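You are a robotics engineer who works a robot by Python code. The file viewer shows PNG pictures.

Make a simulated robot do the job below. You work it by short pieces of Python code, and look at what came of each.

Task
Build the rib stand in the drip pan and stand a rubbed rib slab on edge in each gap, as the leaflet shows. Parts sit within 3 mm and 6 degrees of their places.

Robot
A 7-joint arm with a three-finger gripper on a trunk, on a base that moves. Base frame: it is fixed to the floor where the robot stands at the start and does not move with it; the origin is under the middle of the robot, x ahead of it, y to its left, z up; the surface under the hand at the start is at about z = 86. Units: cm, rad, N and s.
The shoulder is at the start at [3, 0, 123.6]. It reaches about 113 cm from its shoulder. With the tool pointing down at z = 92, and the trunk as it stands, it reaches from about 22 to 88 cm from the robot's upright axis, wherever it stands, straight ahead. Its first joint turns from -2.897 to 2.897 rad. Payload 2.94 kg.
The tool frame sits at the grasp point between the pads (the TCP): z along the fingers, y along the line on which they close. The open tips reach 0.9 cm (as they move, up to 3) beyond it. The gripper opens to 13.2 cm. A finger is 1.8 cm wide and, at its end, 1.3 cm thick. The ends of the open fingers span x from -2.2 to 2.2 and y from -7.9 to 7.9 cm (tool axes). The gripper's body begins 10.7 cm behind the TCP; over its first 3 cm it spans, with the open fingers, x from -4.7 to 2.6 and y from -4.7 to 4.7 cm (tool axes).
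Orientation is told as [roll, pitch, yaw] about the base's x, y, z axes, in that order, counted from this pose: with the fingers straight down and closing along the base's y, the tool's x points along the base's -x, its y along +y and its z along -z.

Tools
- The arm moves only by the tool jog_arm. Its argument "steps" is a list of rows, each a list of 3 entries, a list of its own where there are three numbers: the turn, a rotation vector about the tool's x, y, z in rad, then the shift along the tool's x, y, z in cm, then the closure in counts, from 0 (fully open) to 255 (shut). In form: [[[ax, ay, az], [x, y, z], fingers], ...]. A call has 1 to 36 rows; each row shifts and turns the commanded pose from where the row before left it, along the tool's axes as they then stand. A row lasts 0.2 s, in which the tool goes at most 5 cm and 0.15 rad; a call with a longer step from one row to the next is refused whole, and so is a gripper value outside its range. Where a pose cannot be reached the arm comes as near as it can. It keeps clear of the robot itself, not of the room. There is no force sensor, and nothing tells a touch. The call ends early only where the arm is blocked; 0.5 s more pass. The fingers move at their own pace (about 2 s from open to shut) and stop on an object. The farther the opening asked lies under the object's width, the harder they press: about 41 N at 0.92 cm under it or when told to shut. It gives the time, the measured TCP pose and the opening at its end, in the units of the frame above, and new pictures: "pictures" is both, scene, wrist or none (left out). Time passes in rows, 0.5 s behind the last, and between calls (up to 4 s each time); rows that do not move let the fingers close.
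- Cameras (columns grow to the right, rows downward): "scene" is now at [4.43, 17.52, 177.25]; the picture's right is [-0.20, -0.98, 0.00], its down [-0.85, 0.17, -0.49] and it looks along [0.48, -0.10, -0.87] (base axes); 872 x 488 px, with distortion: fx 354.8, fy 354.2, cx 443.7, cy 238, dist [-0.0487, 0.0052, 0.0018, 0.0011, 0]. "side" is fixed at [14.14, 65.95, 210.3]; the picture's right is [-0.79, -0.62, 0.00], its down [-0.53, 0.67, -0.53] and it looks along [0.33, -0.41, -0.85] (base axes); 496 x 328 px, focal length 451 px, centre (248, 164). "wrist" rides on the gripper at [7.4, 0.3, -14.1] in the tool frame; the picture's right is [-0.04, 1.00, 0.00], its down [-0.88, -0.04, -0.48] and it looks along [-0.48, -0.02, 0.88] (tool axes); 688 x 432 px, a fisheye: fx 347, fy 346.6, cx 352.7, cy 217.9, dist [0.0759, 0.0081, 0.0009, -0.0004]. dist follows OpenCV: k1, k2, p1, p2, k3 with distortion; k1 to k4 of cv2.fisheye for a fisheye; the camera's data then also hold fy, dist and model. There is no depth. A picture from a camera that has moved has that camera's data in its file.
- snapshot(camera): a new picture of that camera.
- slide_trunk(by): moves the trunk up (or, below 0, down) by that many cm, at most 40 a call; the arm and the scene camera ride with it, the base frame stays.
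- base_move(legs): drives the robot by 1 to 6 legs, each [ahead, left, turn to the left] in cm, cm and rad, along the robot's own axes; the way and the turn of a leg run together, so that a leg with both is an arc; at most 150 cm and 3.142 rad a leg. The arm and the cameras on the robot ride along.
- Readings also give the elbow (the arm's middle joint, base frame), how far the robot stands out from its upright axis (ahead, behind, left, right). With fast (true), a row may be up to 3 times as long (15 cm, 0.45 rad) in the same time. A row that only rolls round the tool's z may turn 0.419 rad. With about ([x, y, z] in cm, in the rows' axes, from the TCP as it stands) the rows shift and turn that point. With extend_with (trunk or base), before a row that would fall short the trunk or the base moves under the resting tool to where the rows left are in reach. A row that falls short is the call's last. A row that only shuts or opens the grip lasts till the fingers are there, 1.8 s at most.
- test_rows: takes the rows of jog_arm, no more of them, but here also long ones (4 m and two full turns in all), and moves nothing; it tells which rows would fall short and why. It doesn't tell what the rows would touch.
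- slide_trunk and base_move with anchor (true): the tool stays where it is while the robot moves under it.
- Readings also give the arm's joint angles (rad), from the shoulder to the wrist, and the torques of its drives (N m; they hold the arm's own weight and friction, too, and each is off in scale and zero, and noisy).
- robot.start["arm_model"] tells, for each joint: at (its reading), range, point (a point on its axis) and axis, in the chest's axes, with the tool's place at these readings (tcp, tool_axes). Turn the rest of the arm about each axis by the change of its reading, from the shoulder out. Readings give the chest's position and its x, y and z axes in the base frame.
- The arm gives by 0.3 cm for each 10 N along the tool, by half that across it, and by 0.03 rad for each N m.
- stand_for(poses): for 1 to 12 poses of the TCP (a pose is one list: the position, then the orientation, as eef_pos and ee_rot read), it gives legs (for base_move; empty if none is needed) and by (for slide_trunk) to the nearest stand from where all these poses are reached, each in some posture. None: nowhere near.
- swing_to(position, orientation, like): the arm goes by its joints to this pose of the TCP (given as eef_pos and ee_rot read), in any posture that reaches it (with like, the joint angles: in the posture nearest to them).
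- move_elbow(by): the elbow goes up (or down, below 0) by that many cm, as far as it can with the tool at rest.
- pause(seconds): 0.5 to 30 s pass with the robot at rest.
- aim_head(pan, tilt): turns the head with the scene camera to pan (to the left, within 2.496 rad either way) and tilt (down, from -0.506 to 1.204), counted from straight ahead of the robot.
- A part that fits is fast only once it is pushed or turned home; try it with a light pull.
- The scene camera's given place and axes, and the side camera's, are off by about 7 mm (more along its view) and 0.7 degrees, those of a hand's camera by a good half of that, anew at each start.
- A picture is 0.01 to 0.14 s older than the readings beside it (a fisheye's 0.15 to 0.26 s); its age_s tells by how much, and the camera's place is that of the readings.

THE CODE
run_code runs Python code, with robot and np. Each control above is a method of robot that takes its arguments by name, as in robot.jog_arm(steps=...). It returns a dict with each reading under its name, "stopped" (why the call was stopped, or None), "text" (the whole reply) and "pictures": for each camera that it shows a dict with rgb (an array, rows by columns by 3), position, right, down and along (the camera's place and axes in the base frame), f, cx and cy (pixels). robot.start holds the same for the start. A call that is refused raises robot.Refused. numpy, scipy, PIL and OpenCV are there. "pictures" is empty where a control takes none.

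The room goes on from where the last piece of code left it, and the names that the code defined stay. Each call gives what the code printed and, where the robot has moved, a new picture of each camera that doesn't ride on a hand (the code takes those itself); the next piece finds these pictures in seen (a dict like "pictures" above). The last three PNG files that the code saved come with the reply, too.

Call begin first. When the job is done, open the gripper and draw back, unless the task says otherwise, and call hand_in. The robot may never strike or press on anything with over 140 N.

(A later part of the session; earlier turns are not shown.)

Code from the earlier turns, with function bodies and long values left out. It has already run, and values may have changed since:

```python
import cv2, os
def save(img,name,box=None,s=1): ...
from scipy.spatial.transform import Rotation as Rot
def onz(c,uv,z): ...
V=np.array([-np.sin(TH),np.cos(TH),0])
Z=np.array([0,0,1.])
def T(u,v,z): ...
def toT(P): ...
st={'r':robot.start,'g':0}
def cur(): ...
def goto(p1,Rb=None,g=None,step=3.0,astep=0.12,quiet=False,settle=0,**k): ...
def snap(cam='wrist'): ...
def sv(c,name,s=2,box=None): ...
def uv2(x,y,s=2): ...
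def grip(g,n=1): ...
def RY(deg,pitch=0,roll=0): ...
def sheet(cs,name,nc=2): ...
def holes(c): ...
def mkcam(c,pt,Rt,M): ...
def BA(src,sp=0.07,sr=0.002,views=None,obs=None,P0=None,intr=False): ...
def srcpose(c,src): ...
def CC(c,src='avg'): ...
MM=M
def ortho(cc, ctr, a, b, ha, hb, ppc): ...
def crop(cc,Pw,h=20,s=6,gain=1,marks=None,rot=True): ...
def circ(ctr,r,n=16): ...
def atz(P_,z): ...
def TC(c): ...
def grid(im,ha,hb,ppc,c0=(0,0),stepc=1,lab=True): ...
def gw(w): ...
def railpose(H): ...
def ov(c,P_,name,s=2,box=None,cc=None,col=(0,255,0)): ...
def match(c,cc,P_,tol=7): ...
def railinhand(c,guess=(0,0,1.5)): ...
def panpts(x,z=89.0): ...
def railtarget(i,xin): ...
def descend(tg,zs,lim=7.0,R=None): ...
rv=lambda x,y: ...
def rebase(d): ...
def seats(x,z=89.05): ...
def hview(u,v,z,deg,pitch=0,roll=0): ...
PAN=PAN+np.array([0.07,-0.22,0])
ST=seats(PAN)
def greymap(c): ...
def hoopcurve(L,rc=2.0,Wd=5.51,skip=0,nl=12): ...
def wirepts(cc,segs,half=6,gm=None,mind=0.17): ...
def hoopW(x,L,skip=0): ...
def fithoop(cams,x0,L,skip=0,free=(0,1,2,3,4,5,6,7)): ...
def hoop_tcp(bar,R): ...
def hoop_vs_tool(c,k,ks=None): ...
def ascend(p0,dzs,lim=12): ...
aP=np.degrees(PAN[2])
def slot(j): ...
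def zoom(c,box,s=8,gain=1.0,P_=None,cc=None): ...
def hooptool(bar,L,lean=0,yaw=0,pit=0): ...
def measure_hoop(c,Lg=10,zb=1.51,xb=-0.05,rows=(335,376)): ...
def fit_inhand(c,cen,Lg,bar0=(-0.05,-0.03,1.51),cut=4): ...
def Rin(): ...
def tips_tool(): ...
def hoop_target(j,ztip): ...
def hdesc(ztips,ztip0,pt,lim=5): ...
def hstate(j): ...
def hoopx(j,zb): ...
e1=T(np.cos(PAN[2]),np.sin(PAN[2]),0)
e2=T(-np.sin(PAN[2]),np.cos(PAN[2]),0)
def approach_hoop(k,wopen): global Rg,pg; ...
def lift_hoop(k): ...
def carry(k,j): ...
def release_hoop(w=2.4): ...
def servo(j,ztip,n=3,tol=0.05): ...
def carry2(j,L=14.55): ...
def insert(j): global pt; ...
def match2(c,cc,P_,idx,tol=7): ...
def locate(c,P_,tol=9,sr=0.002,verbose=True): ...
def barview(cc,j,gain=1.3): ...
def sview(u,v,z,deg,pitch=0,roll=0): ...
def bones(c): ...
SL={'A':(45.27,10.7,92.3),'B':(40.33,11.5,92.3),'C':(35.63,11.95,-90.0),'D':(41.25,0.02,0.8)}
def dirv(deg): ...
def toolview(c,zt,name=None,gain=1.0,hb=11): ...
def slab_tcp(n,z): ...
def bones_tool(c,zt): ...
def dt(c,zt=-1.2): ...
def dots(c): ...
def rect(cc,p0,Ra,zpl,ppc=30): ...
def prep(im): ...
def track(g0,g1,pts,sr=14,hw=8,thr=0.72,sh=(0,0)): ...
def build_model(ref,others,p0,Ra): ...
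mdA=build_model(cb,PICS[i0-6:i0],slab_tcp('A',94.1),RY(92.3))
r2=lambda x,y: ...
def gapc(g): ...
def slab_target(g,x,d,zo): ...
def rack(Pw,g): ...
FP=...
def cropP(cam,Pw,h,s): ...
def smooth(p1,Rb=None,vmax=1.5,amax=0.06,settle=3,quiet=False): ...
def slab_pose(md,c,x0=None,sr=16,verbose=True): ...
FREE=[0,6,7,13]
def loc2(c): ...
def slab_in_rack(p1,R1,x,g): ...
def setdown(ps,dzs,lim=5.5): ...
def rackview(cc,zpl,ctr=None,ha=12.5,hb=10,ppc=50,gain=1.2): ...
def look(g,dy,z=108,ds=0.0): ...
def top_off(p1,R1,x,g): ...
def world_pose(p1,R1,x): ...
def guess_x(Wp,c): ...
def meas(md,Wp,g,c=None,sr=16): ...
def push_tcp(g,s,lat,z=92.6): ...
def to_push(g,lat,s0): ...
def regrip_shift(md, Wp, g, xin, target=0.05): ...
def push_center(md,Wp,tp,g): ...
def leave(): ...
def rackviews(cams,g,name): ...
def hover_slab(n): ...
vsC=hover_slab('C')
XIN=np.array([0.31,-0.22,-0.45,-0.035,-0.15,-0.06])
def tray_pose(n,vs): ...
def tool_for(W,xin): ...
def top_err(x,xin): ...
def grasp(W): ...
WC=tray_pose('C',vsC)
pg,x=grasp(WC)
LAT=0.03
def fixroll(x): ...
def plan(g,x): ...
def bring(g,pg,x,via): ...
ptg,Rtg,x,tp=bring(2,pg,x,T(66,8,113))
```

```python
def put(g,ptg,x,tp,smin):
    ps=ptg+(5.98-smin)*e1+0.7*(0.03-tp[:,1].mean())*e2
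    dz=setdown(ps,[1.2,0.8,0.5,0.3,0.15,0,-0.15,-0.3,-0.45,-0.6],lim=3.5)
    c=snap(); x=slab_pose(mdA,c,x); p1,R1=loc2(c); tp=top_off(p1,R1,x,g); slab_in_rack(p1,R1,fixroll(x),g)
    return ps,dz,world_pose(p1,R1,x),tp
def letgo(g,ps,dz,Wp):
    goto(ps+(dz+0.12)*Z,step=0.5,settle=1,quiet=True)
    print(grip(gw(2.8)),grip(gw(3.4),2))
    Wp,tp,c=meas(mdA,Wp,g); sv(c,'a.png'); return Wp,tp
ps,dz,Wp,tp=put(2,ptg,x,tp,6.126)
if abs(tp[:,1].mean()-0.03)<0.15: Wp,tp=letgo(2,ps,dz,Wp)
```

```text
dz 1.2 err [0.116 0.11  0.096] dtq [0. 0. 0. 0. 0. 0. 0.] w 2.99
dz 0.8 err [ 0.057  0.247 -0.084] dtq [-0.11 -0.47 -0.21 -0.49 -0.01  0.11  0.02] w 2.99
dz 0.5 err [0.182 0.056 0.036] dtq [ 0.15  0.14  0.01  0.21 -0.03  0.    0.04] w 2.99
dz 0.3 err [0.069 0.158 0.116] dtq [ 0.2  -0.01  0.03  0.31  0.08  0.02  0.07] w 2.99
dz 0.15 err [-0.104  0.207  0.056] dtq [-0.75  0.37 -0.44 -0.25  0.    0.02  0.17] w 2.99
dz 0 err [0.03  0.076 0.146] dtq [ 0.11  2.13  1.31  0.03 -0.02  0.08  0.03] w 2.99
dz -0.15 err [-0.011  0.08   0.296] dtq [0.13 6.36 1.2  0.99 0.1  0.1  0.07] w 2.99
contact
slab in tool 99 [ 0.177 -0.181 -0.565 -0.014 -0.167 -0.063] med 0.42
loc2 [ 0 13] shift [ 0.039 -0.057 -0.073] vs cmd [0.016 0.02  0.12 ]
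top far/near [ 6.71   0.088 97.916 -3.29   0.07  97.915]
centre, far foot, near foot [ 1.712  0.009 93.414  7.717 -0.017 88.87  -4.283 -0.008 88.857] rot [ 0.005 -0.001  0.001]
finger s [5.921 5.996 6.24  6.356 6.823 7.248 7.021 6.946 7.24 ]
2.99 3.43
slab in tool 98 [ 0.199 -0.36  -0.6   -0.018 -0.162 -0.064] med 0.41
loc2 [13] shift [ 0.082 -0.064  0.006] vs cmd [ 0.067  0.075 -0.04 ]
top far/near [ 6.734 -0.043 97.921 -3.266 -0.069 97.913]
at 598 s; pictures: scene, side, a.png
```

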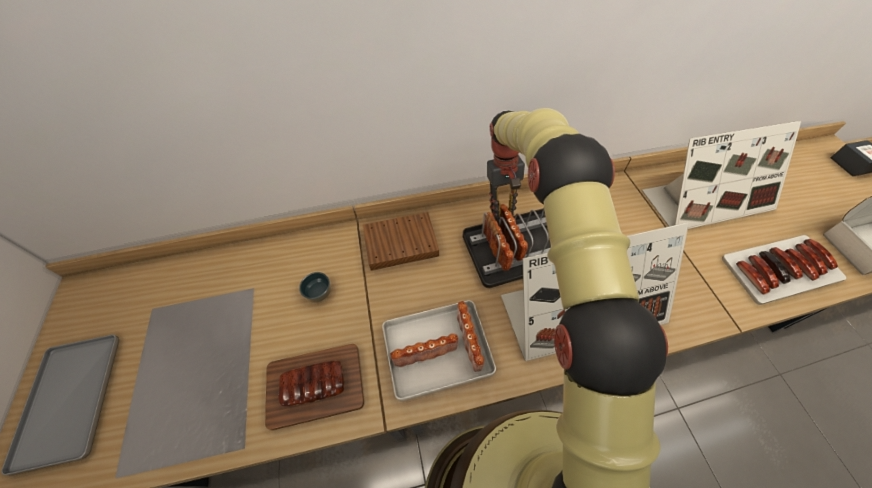

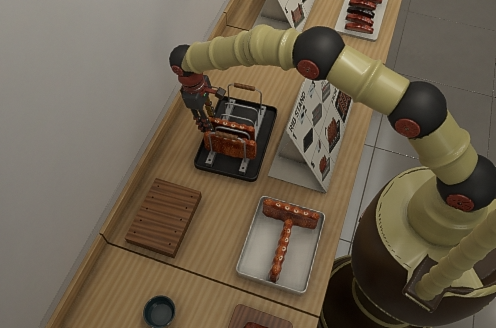

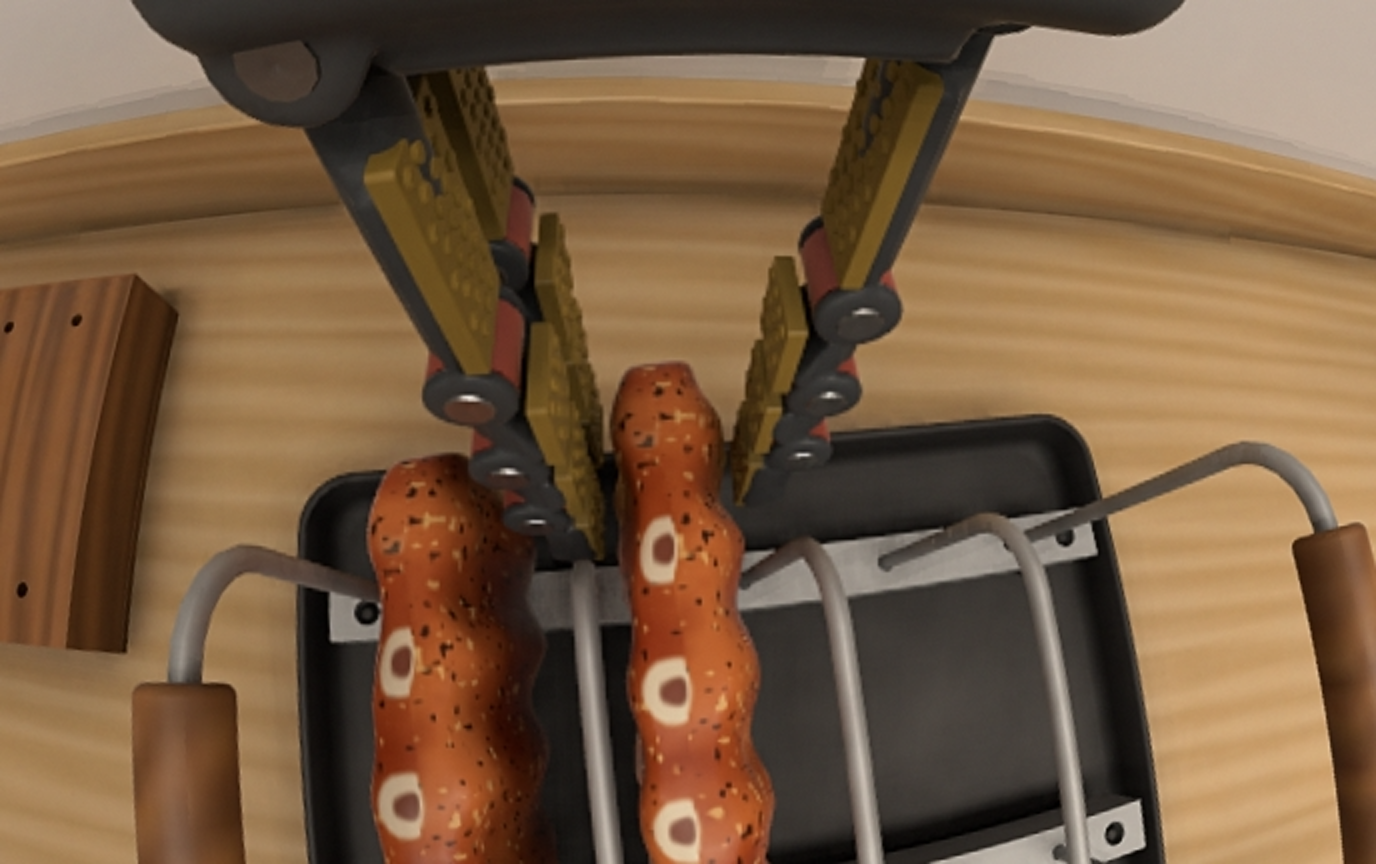

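```python
smooth(st['cmd'][0]-0.13*e2,vmax=0.3,settle=1,quiet=True)
Wp,tp,c=push_center(mdA,Wp,tp,2)
leave()
LA=[look(2,1.5),look(2,-1.5)]
rackviews(LA,2,'a.png'); sv(LA[1],'b.png')
```

```text
T [ 79.594 -20.341  94.98 ] err [-0.041  0.033  0.039] rerr [-0.002 -0.    -0.003] w 0.0 tq [1.13, -53.51, -17.82, -10.48, 0.15, -0.05, -0.3]
slab in tool 30 [ 5.436  0.583 -1.148 -0.004 -0.142 -0.007] med 0.51
no holes
top far/near [ 6.629 -0.035 98.007 -3.37  -0.088 98.086]
T [ 77.678 -20.316  94.94 ] err [-0.043  0.187 -0.001] rerr [-0.002 -0.    -0.003] w 0.0 tq [1.31, -51.26, -17.16, -9.79, 0.14, 0.24, -0.27]
slab in tool 39 [ 4.409  0.529 -1.268 -0.002 -0.128 -0.006] med 0.43
no holes
top far/near [ 5.747  0.049 98.001 -4.25   0.03  98.223]
  s 9.01 offset 0.75
T [ 77.216 -20.305  95.12 ] err [0.093 0.238 0.179] rerr [-0.002 -0.002 -0.003] w 0.0 tq [1.48, -51.07, -17.32, -10.69, 0.13, 0.21, -0.36]
slab in tool 40 [ 4.397  0.513 -1.189 -0.005 -0.126 -0.004] med 0.4
no holes
top far/near [ 5.232  0.001 97.996 -4.766 -0.009 98.225]
  s 8.42 offset 0.23
T [ 76.909 -20.305  95.17 ] err [0.018 0.254 0.229] rerr [-0.002 -0.    -0.003] w 0.0 tq [1.55, -50.75, -17.14, -10.54, 0.2, 0.1, -0.32]
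slab in tool 41 [ 4.407  0.501 -1.222 -0.007 -0.131 -0.002] med 0.48
no holes
top far/near [ 4.972  0.033 98.061 -5.027  0.05  98.241]
  s 8.18 offset -0.03
loc2 [ 0  7 13] shift [-0.06  -0.055 -0.04 ] vs cmd [-0.057  0.125 -0.092]
loc2 [ 0  6  7 13] shift [ 0.053  0.007 -0.102] vs cmd [ 0.067  0.127 -0.167]
at 618 s; pictures: scene, side, a.png, b.png
```

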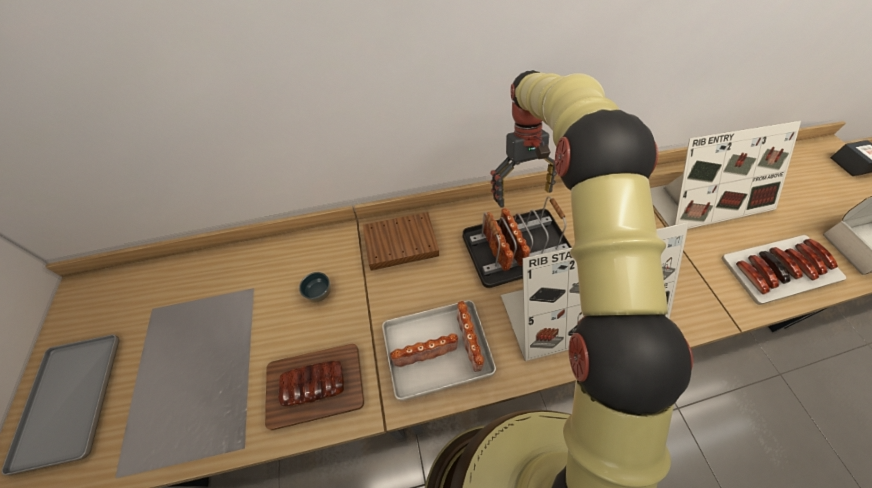

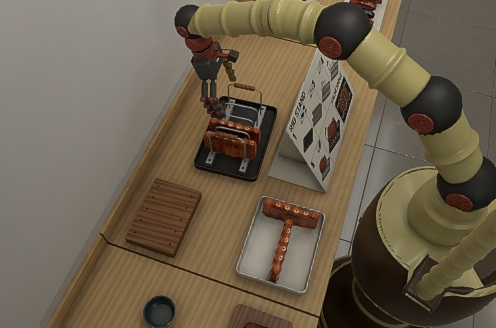

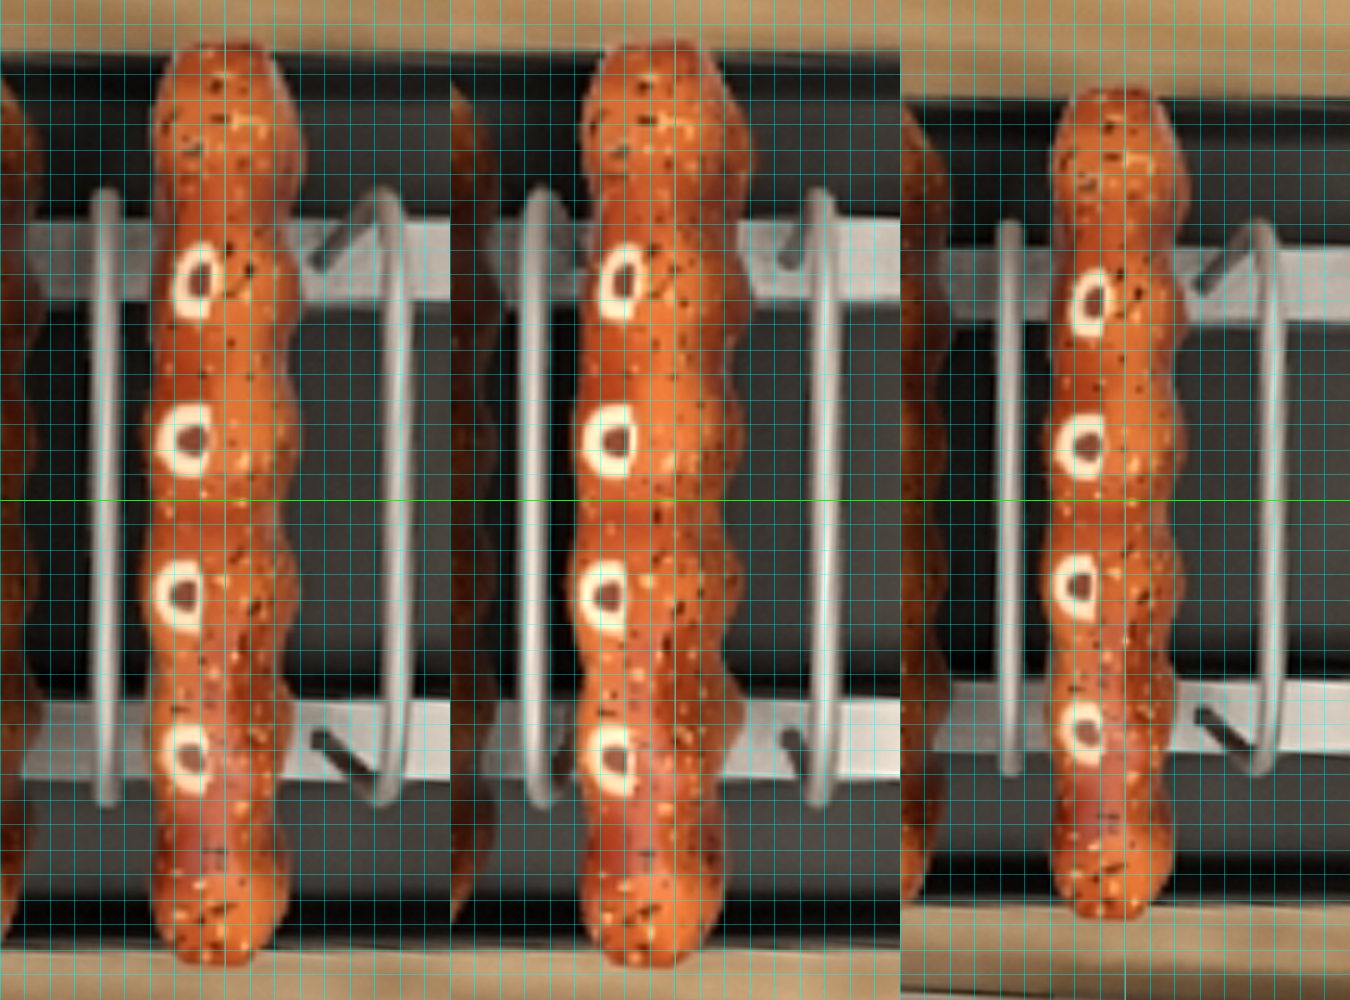

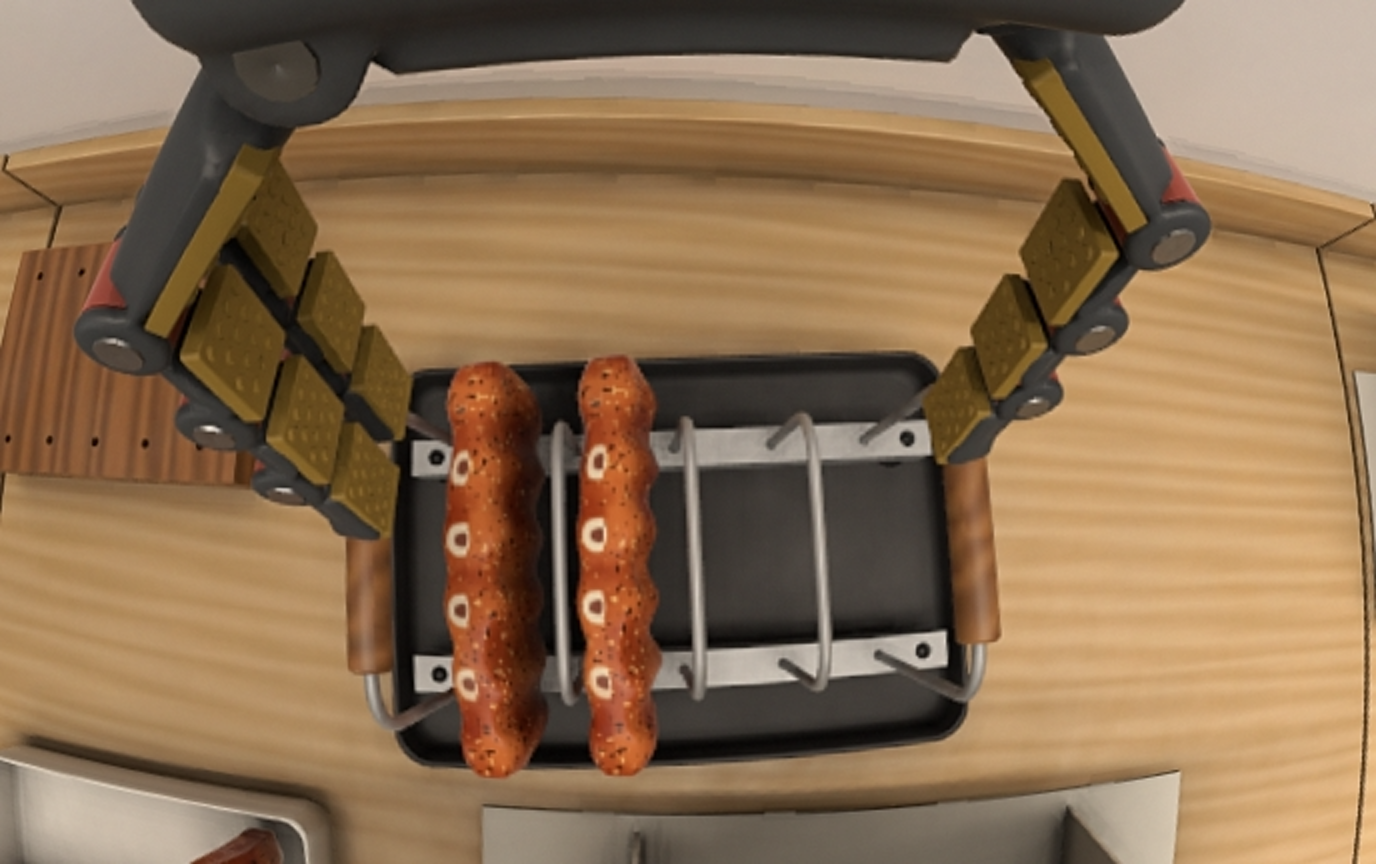

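```python
goto(T(68,-10,113),RY(aP,0.1),quiet=True)
d=-14*V
r=robot.base_move(legs=[[d[0],d[1],0]]); st['r']=r; print(r['robot x, y, heading'],r['stopped']); st['cmd']=cur()
es=[]
for g,dy,z in[(2,-1.5,108),(3,1.5,108),(3,0,111),(2,-2,110)]:
    R=RY(aP,0.3); off=R@MM[0]; goto(atz(atz(gapc(g)+dy*e2,0)-off,z),R,settle=5); c=snap(); cc=CC(c)
    m=match2(c,cc,ST,FREE)
    for j,q in m: es.append((j,toT(onz(cc,q,89.05)[0]-ST[j])))
    print([(j,e[:2].round(2).tolist()) for j,e in es[-len(m):]] if m else None)
```

```text
[6.39, -16.09, -0.005] None
T [ 69.206 -22.159 107.94 ] err [ 0.047  0.053 -0.06 ] rerr [-0.001 -0.     0.   ] w 13.13 tq [1.99, -44.55, -16.34, -10.6, 0.33, 0.37, -0.33] chest 123.69
[(0, [0.08, 0.04]), (6, [0.09, -0.03]), (7, [0.06, 0.04]), (13, [0.06, -0.03])]
T [ 69.358 -24.114 107.93 ] err [ 0.07   0.004 -0.07 ] rerr [-0.001 -0.     0.   ] w 13.13 tq [0.75, -46.37, -16.54, -10.24, 0.23, 0.31, -0.16] chest 123.69
[(6, [-0.02, 0.14]), (13, [-0.02, 0.14])]
T [ 69.416 -25.605 111.1  ] err [0.027 0.011 0.1  ] rerr [-0.001 -0.     0.   ] w 13.13 tq [0.86, -44.98, -17.29, -10.46, 0.26, 0.4, -0.29] chest 123.69
None
T [ 69.223 -22.693 109.98 ] err [ 0.03   0.017 -0.02 ] rerr [-0.003 -0.     0.001] w 13.13 tq [1.58, -44.88, -16.33, -10.43, 0.32, 0.43, -0.28] chest 123.69
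[(0, [-0.02, 0.09]), (6, [0.01, 0.06]), (7, [-0.02, 0.09]), (13, [-0.02, 0.06])]
at 628 s; pictures: scene, side
```

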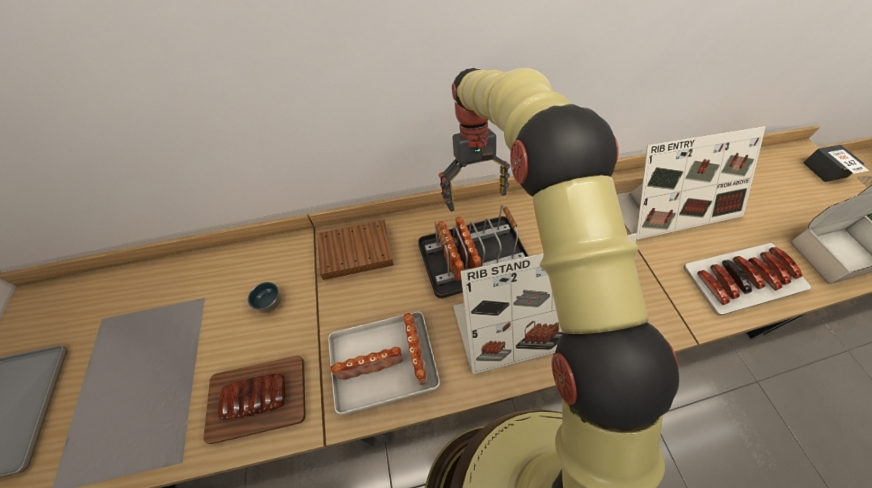

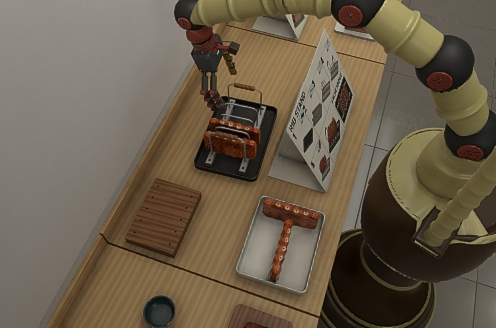

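```python
PAN=PAN+np.array([0.02,0.07,0]); ST=seats(PAN)
def hover2(n):
    Ra=RY(SL[n][2]); p0=slab_tcp(n,99.2)
    goto(atz(p0,107),Ra,g=gw(3.8),settle=1,quiet=True)
    vs=[None]
    for dy in(-1.0,1.2,None,0):
        if dy is None: vs.append(None); continue
        goto(p0+dy*Ra[:,1],step=1.5,settle=5,quiet=True); vs.append(snap())
    return vs
goto(T(70,-20,112),RY(0),quiet=True)
goto(T(66,8,112),RY(20),quiet=True)
goto(T(46,16,110),RY(80),quiet=True)
vsB=hover2('B'); WB=tray_pose('B',vsB)
pg,x=grasp(WB)
```

```text
slab in tool 93 [ 0.078  1.29   4.921 -0.016 -0.006 -0.003] med 0.31
slab in tool 110 [ 0.054 -0.965  4.949  0.001 -0.001 -0.002] med 0.3
slab in tool 111 [ 0.047  0.175  4.877  0.001 -0.005 -0.003] med 0.27
[[40.376 18.201 95.219]
 [40.458 18.235 95.243]
 [40.485 18.221 95.198]] [np.float64(92.57145604379048), np.float64(92.57054026301368), np.float64(92.56446901234217)]
slab in tool 106 [-0.107 -0.031  1.986 -0.03  -0.146 -0.057] med 0.4
top err in tool [-0.036  0.092 -0.134]
T [40.303 18.422 93.38 ] err [ 0.061 -0.039 -0.221] rerr [ 0.003 -0.001  0.004] w 3.74 tq [0.9, -34.44, -14.12, -7.62, 0.17, 0.0, -0.34]
slab in tool 102 [ 0.315 -0.203 -0.619 -0.032 -0.15  -0.057] med 0.35
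top err in tool [ 0.004  0.021 -0.169]
3.15 3.0
slab in tool 105 [ 0.29  -0.183 -0.555 -0.021 -0.152 -0.058] med 0.36
T [40.361 18.497 95.49 ] err [ 0.119  0.036 -0.111] rerr [ 0.003 -0.003  0.002] w 3.0 tq [0.59, -34.56, -15.42, -8.07, -0.01, 0.32, -0.36]
slab in tool 106 [ 0.291 -0.182 -0.555 -0.022 -0.153 -0.058] med 0.4
at 653 s; pictures: scene, side, a.png
```

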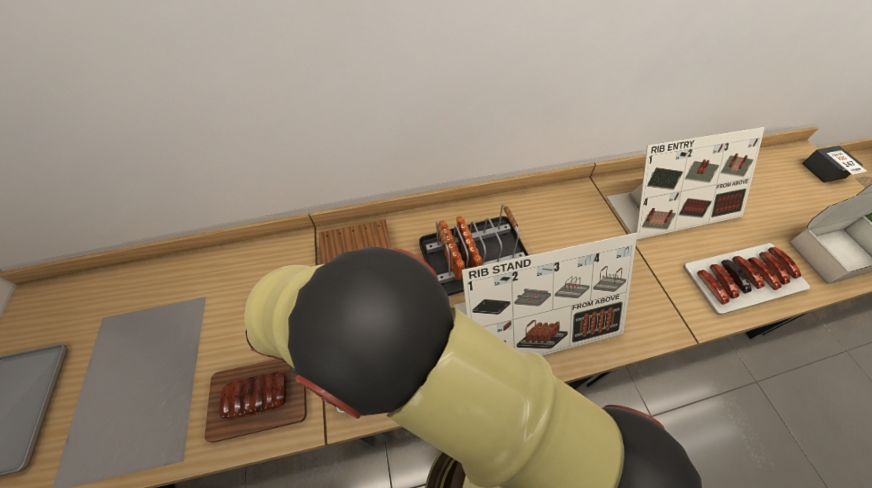

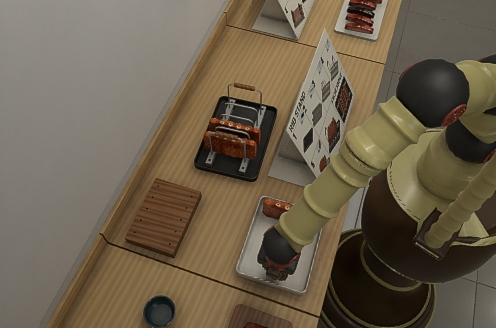

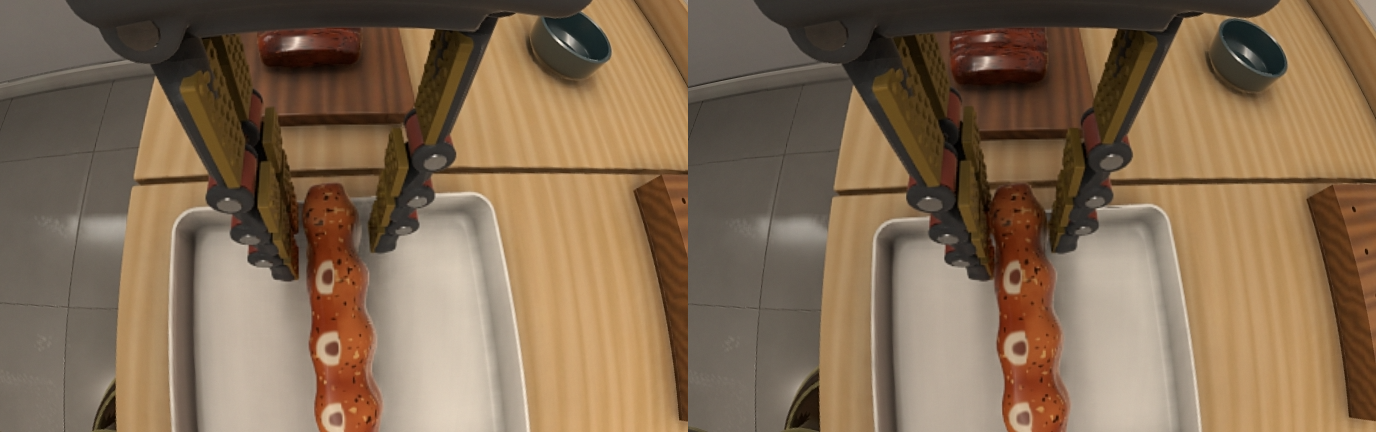

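```python
ptg,Rtg,x,tp=bring(3,pg,x,T(68,14,113))
```

```text
d 1.6938917861193747 fingers [ 6.118  2.843 93.61   6.437  3.536 96.414  7.103 -2.72  93.723  7.363 -3.125 96.589]
T [ 75.133 -24.728 111.59 ] err [ 0.127 -0.015 -0.156] rerr [-0.004  0.    -0.006] w 3.0 tq [1.32, -49.48, -18.23, -11.84, 0.04, 0.34, -0.18]
slab in tool 98 [ 0.3   -0.184 -0.555 -0.021 -0.156 -0.059] med 0.45
loc2 [6 7] shift [ 0.053 -0.019 -0.09 ] vs cmd [ 0.136 -0.002 -0.184]
d 1.6929428345342963 fingers [ 6.118  2.849 93.617  6.447  3.539 96.421  7.1   -2.716 93.723  7.368 -3.122 96.589]
slab in tool 98 [ 0.302 -0.19  -0.554 -0.014 -0.155 -0.059] med 0.43
loc2 [ 6 13] shift [ 0.058 -0.029  0.001] vs cmd [ 0.051 -0.033  0.087]
top far/near [  6.741   0.063 109.032  -3.259   0.052 109.044]
T [ 74.967 -24.502  97.99 ] err [-0.045  0.209  0.046] rerr [-0.003  0.001 -0.001] w 3.0 tq [1.62, -50.63, -18.36, -11.16, 0.13, 0.42, -0.23]
slab in tool 94 [ 0.303 -0.192 -0.553 -0.013 -0.158 -0.059] med 0.44
loc2 [6] shift [-0.036  0.03  -0.005] vs cmd [-0.041  0.171  0.059]
top far/near [ 6.661  0.272 99.7   -3.339  0.258 99.695]
centre, far foot, near foot [ 1.665  0.167 95.197  7.672  0.113 90.657 -4.328  0.125 90.639] rot [ 0.011 -0.002  0.001]
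finger s [6.024 6.094 6.315 6.423 6.862 7.258 7.137 7.067 7.334]
at 676 s; pictures: scene, side, a.png
```

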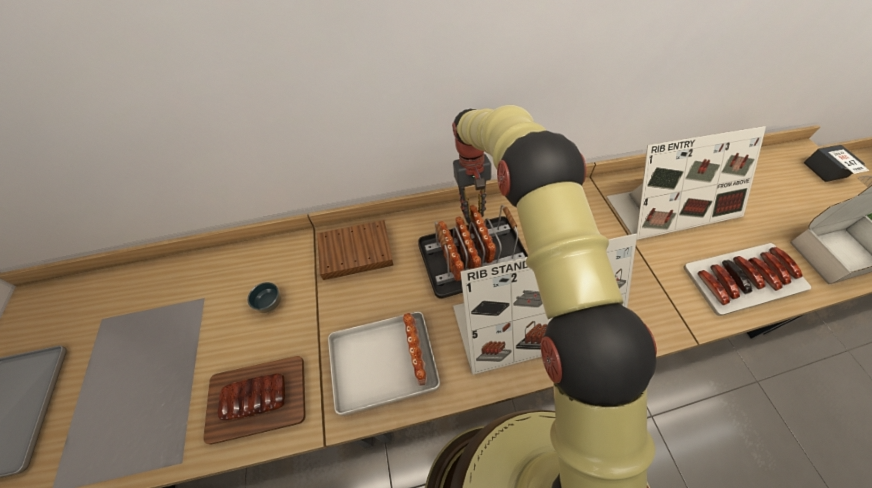

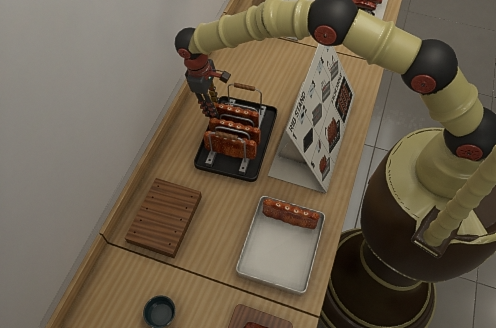

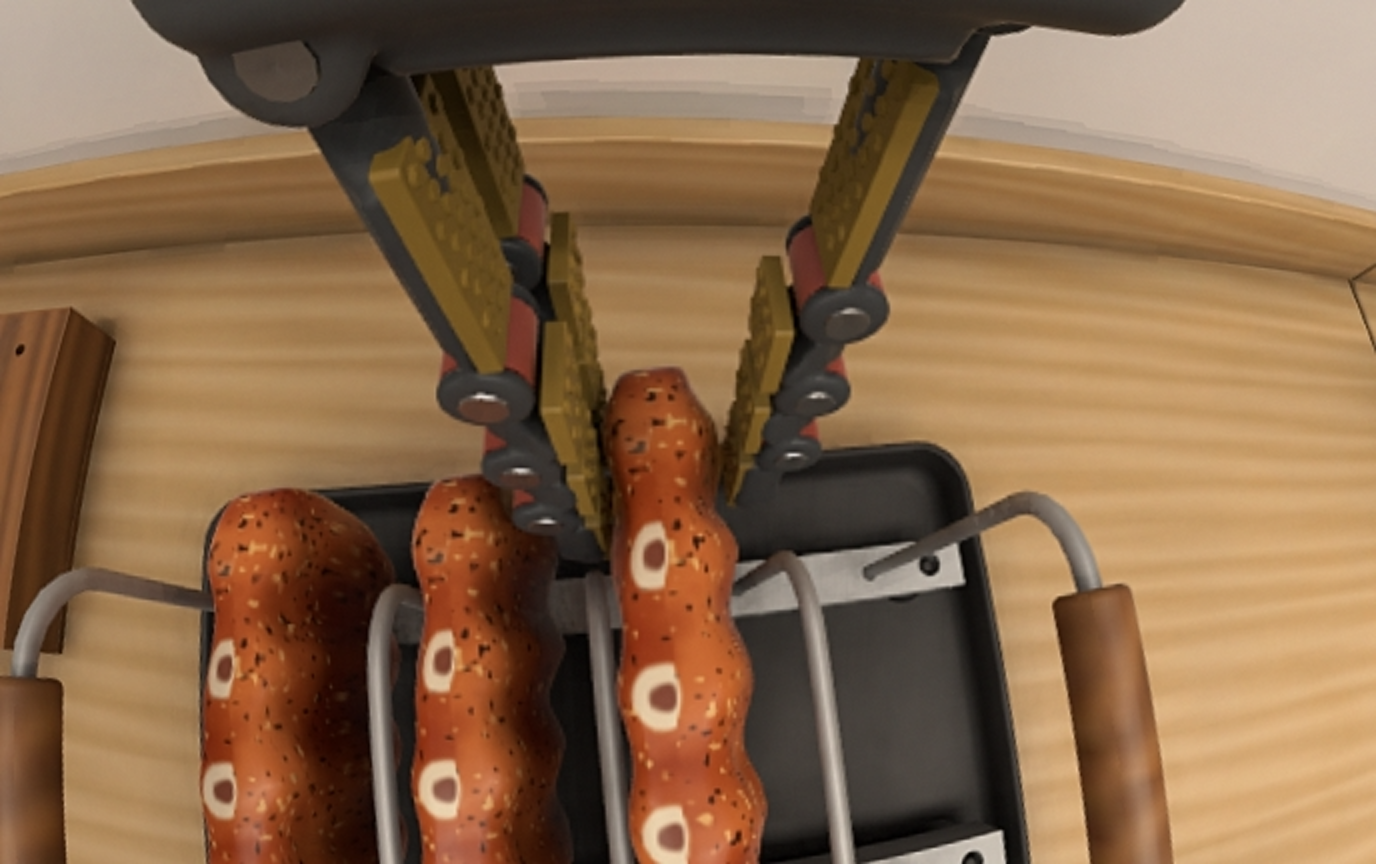

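```python
ps,dz,Wp,tp=put(3,ptg,x,tp,6.024)
if abs(tp[:,1].mean()-0.05)<0.15: Wp,tp=letgo(3,ps,dz,Wp)
```

```text
dz 1.2 err [-0.167  0.049  0.006] dtq [0. 0. 0. 0. 0. 0. 0.] w 3.0
dz 0.8 err [-0.227  0.122  0.156] dtq [ 0.59  0.21  0.43 -0.62  0.05 -0.02 -0.04] w 3.0
dz 0.5 err [-0.09   0.244  0.036] dtq [ 1.19 -0.3   0.81  0.02  0.12  0.05 -0.07] w 3.0
dz 0.3 err [-0.176  0.179  0.126] dtq [ 0.98  0.06 -0.04 -0.39  0.07 -0.01  0.  ] w 3.0
dz 0.15 err [-0.265  0.104  0.036] dtq [ 0.62  0.38 -0.15 -0.35  0.14  0.15 -0.04] w 3.0
dz 0 err [-0.172  0.22   0.206] dtq [ 0.37 -0.22  0.36 -0.29  0.1   0.07 -0.01] w 3.0
dz -0.15 err [-0.213  0.223  0.306] dtq [ 1.11  2.64  0.9   0.12  0.09 -0.32 -0.13] w 3.0
dz -0.3 err [-0.204  0.22   0.456] dtq [ 0.58  6.57  2.61  1.07  0.23 -0.25 -0.05] w 3.0
contact
slab in tool 93 [ 0.305 -0.195 -0.555 -0.01  -0.158 -0.059] med 0.44
loc2 [6] shift [-0.009 -0.057  0.007] vs cmd [-0.119  0.04   0.291]
top far/near [ 6.529 -0.02  97.934 -3.471 -0.034 97.931]
centre, far foot, near foot [ 1.532 -0.131 93.432  7.538 -0.191 88.89  -4.462 -0.179 88.875] rot [ 0.012 -0.001  0.001]
finger s [5.891 5.962 6.184 6.294 6.734 7.132 7.003 6.932 7.202]
3.0 3.41
slab in tool 96 [ 0.304 -0.338 -0.783 -0.019 -0.161 -0.062] med 0.43
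loc2 [6] shift [-0.06   0.028 -0.006] vs cmd [-0.171  0.086  0.024]
top far/near [ 6.507 -0.114 98.018 -3.493 -0.147 97.991]
at 683 s; pictures: scene, side, a.png
```

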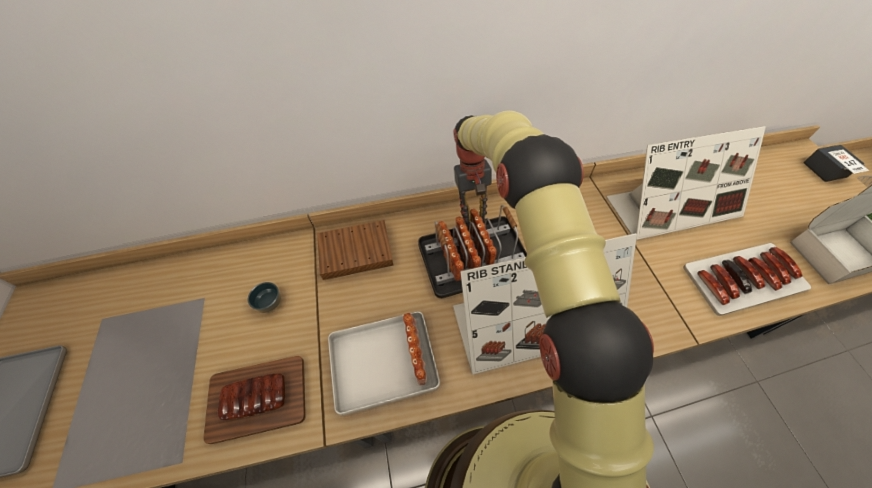

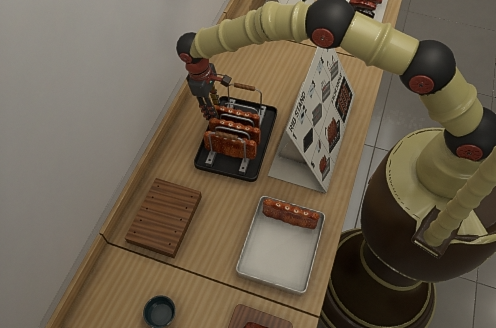

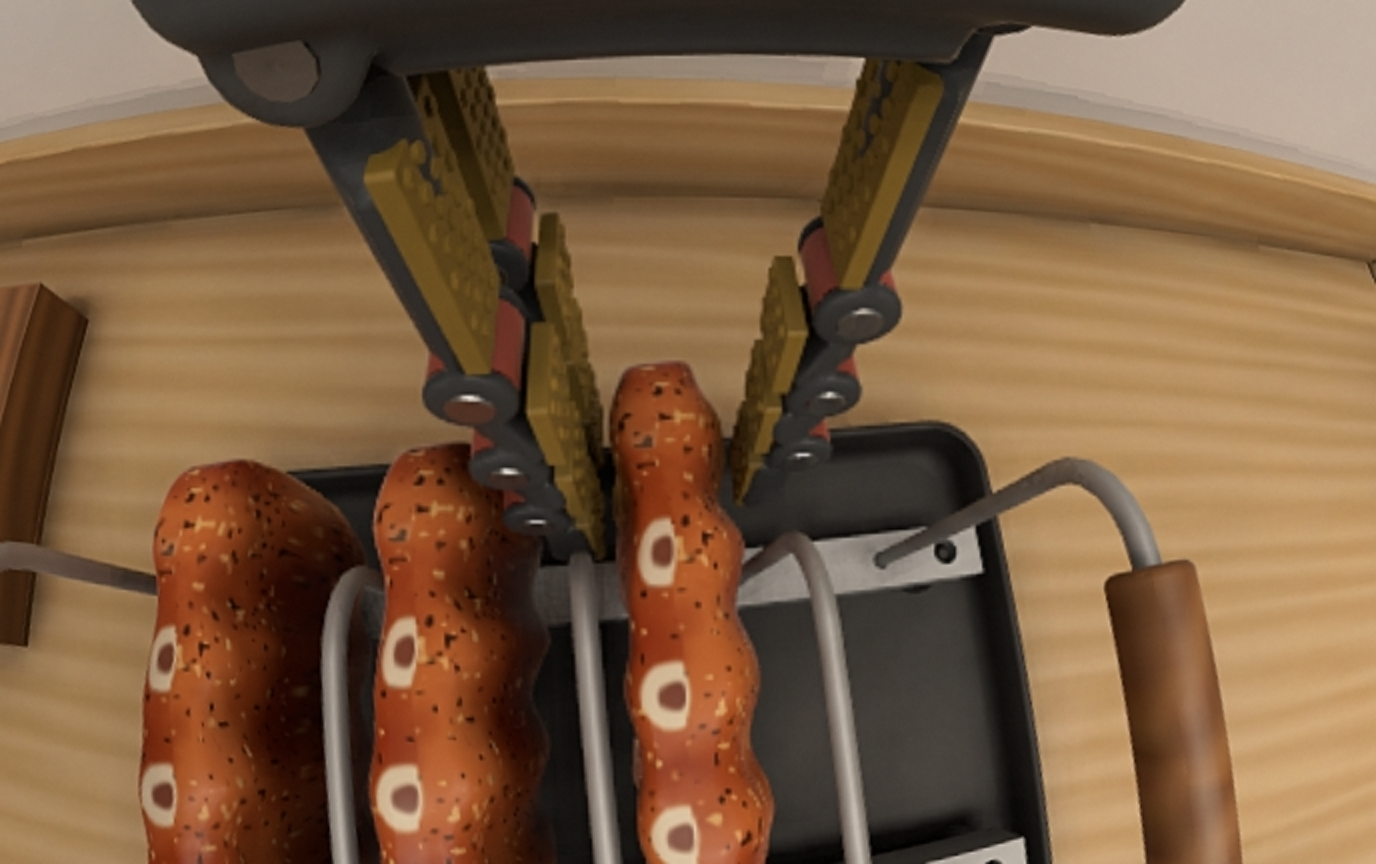

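```python
def push_center(md,Wp,tp,g,drift=0):
    lat=tp[:,1].mean(); d=tp[:,0].mean()
    to_push(g,lat-0.05,8.2+d)
    Wp,tp,c=meas(md,Wp,g); d0=tp[:,0].mean(); s=8.2+d0-0.5*d0
    for it in range(5):
        smooth(push_tcp(g,s,lat-0.05+drift*(0.6 if it==0 else 1)),vmax=0.3,settle=3)
        Wp,tp,c=meas(md,(Wp[0]-(0.5*d0 if it==0 else step)*e1,Wp[1]),g); d=tp[:,0].mean(); print('  s',round(s,2),'offset',round(d,2))
        if d<0.1: break
        step=d-0.03 if d<0.35 else d-0.2
        s-=step
    return Wp,tp,c
smooth(st['cmd'][0]-0.11*e2,vmax=0.3,settle=1,quiet=True)
Wp,tp,c=push_center(mdA,Wp,tp,3,0.15)
leave()
LA=[look(3,1.5),look(3,-1.5)]
rackviews(LA,3,'a.png'); sv(LA[1],'b.png')
```

```text
T [ 79.557 -25.056  94.98 ] err [-0.207  0.238  0.039] rerr [ 0.003 -0.001 -0.002] w 0.0 tq [1.15, -52.55, -17.48, -9.94, 0.16, 0.04, -0.31]
slab in tool 31 [ 5.235  0.487 -1.104 -0.012 -0.132 -0.005] med 0.57
loc2 [6] shift [ 0.011  0.012 -0.002] vs cmd [-0.123  0.096  0.027]
top far/near [ 6.507 -0.119 97.968 -3.491 -0.14  98.143]
T [ 77.857 -25.232  94.96 ] err [-0.152  0.09   0.019] rerr [ 0.002 -0.003 -0.003] w 0.0 tq [1.57, -50.28, -16.98, -9.8, 0.2, 0.24, -0.31]
slab in tool 38 [ 4.404  0.414 -1.242 -0.007 -0.127 -0.004] med 0.39
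no holes
top far/near [ 5.612 -0.157 97.965 -4.385 -0.167 98.178]
  s 8.95 offset 0.61
T [ 77.635 -25.293  95.11 ] err [ 0.042 -0.003  0.169] rerr [ 0.003 -0.003 -0.002] w 0.0 tq [1.58, -49.6, -16.37, -10.01, 0.25, 0.29, -0.31]
slab in tool 41 [ 4.404  0.36  -1.24   0.011 -0.121 -0.005] med 0.42
no holes
top far/near [ 5.312 -0.167 98.014 -4.684 -0.206 98.277]
  s 8.54 offset 0.31
T [ 77.099 -25.162  94.9  ] err [-0.211  0.148 -0.041] rerr [ 0.003 -0.003 -0.002] w 0.0 tq [1.53, -50.33, -16.31, -9.78, 0.18, 0.24, -0.32]
slab in tool 44 [ 4.412  0.387 -1.314 -0.    -0.126 -0.001] med 0.49
no holes
top far/near [ 4.913 -0.112 97.999 -5.085 -0.111 98.216]
  s 8.26 offset -0.09
loc2 [ 0  6 13] shift [-0.005 -0.022 -0.105] vs cmd [-0.153  0.075 -0.204]
no holes
at 703 s; pictures: scene, side, a.png, b.png
```

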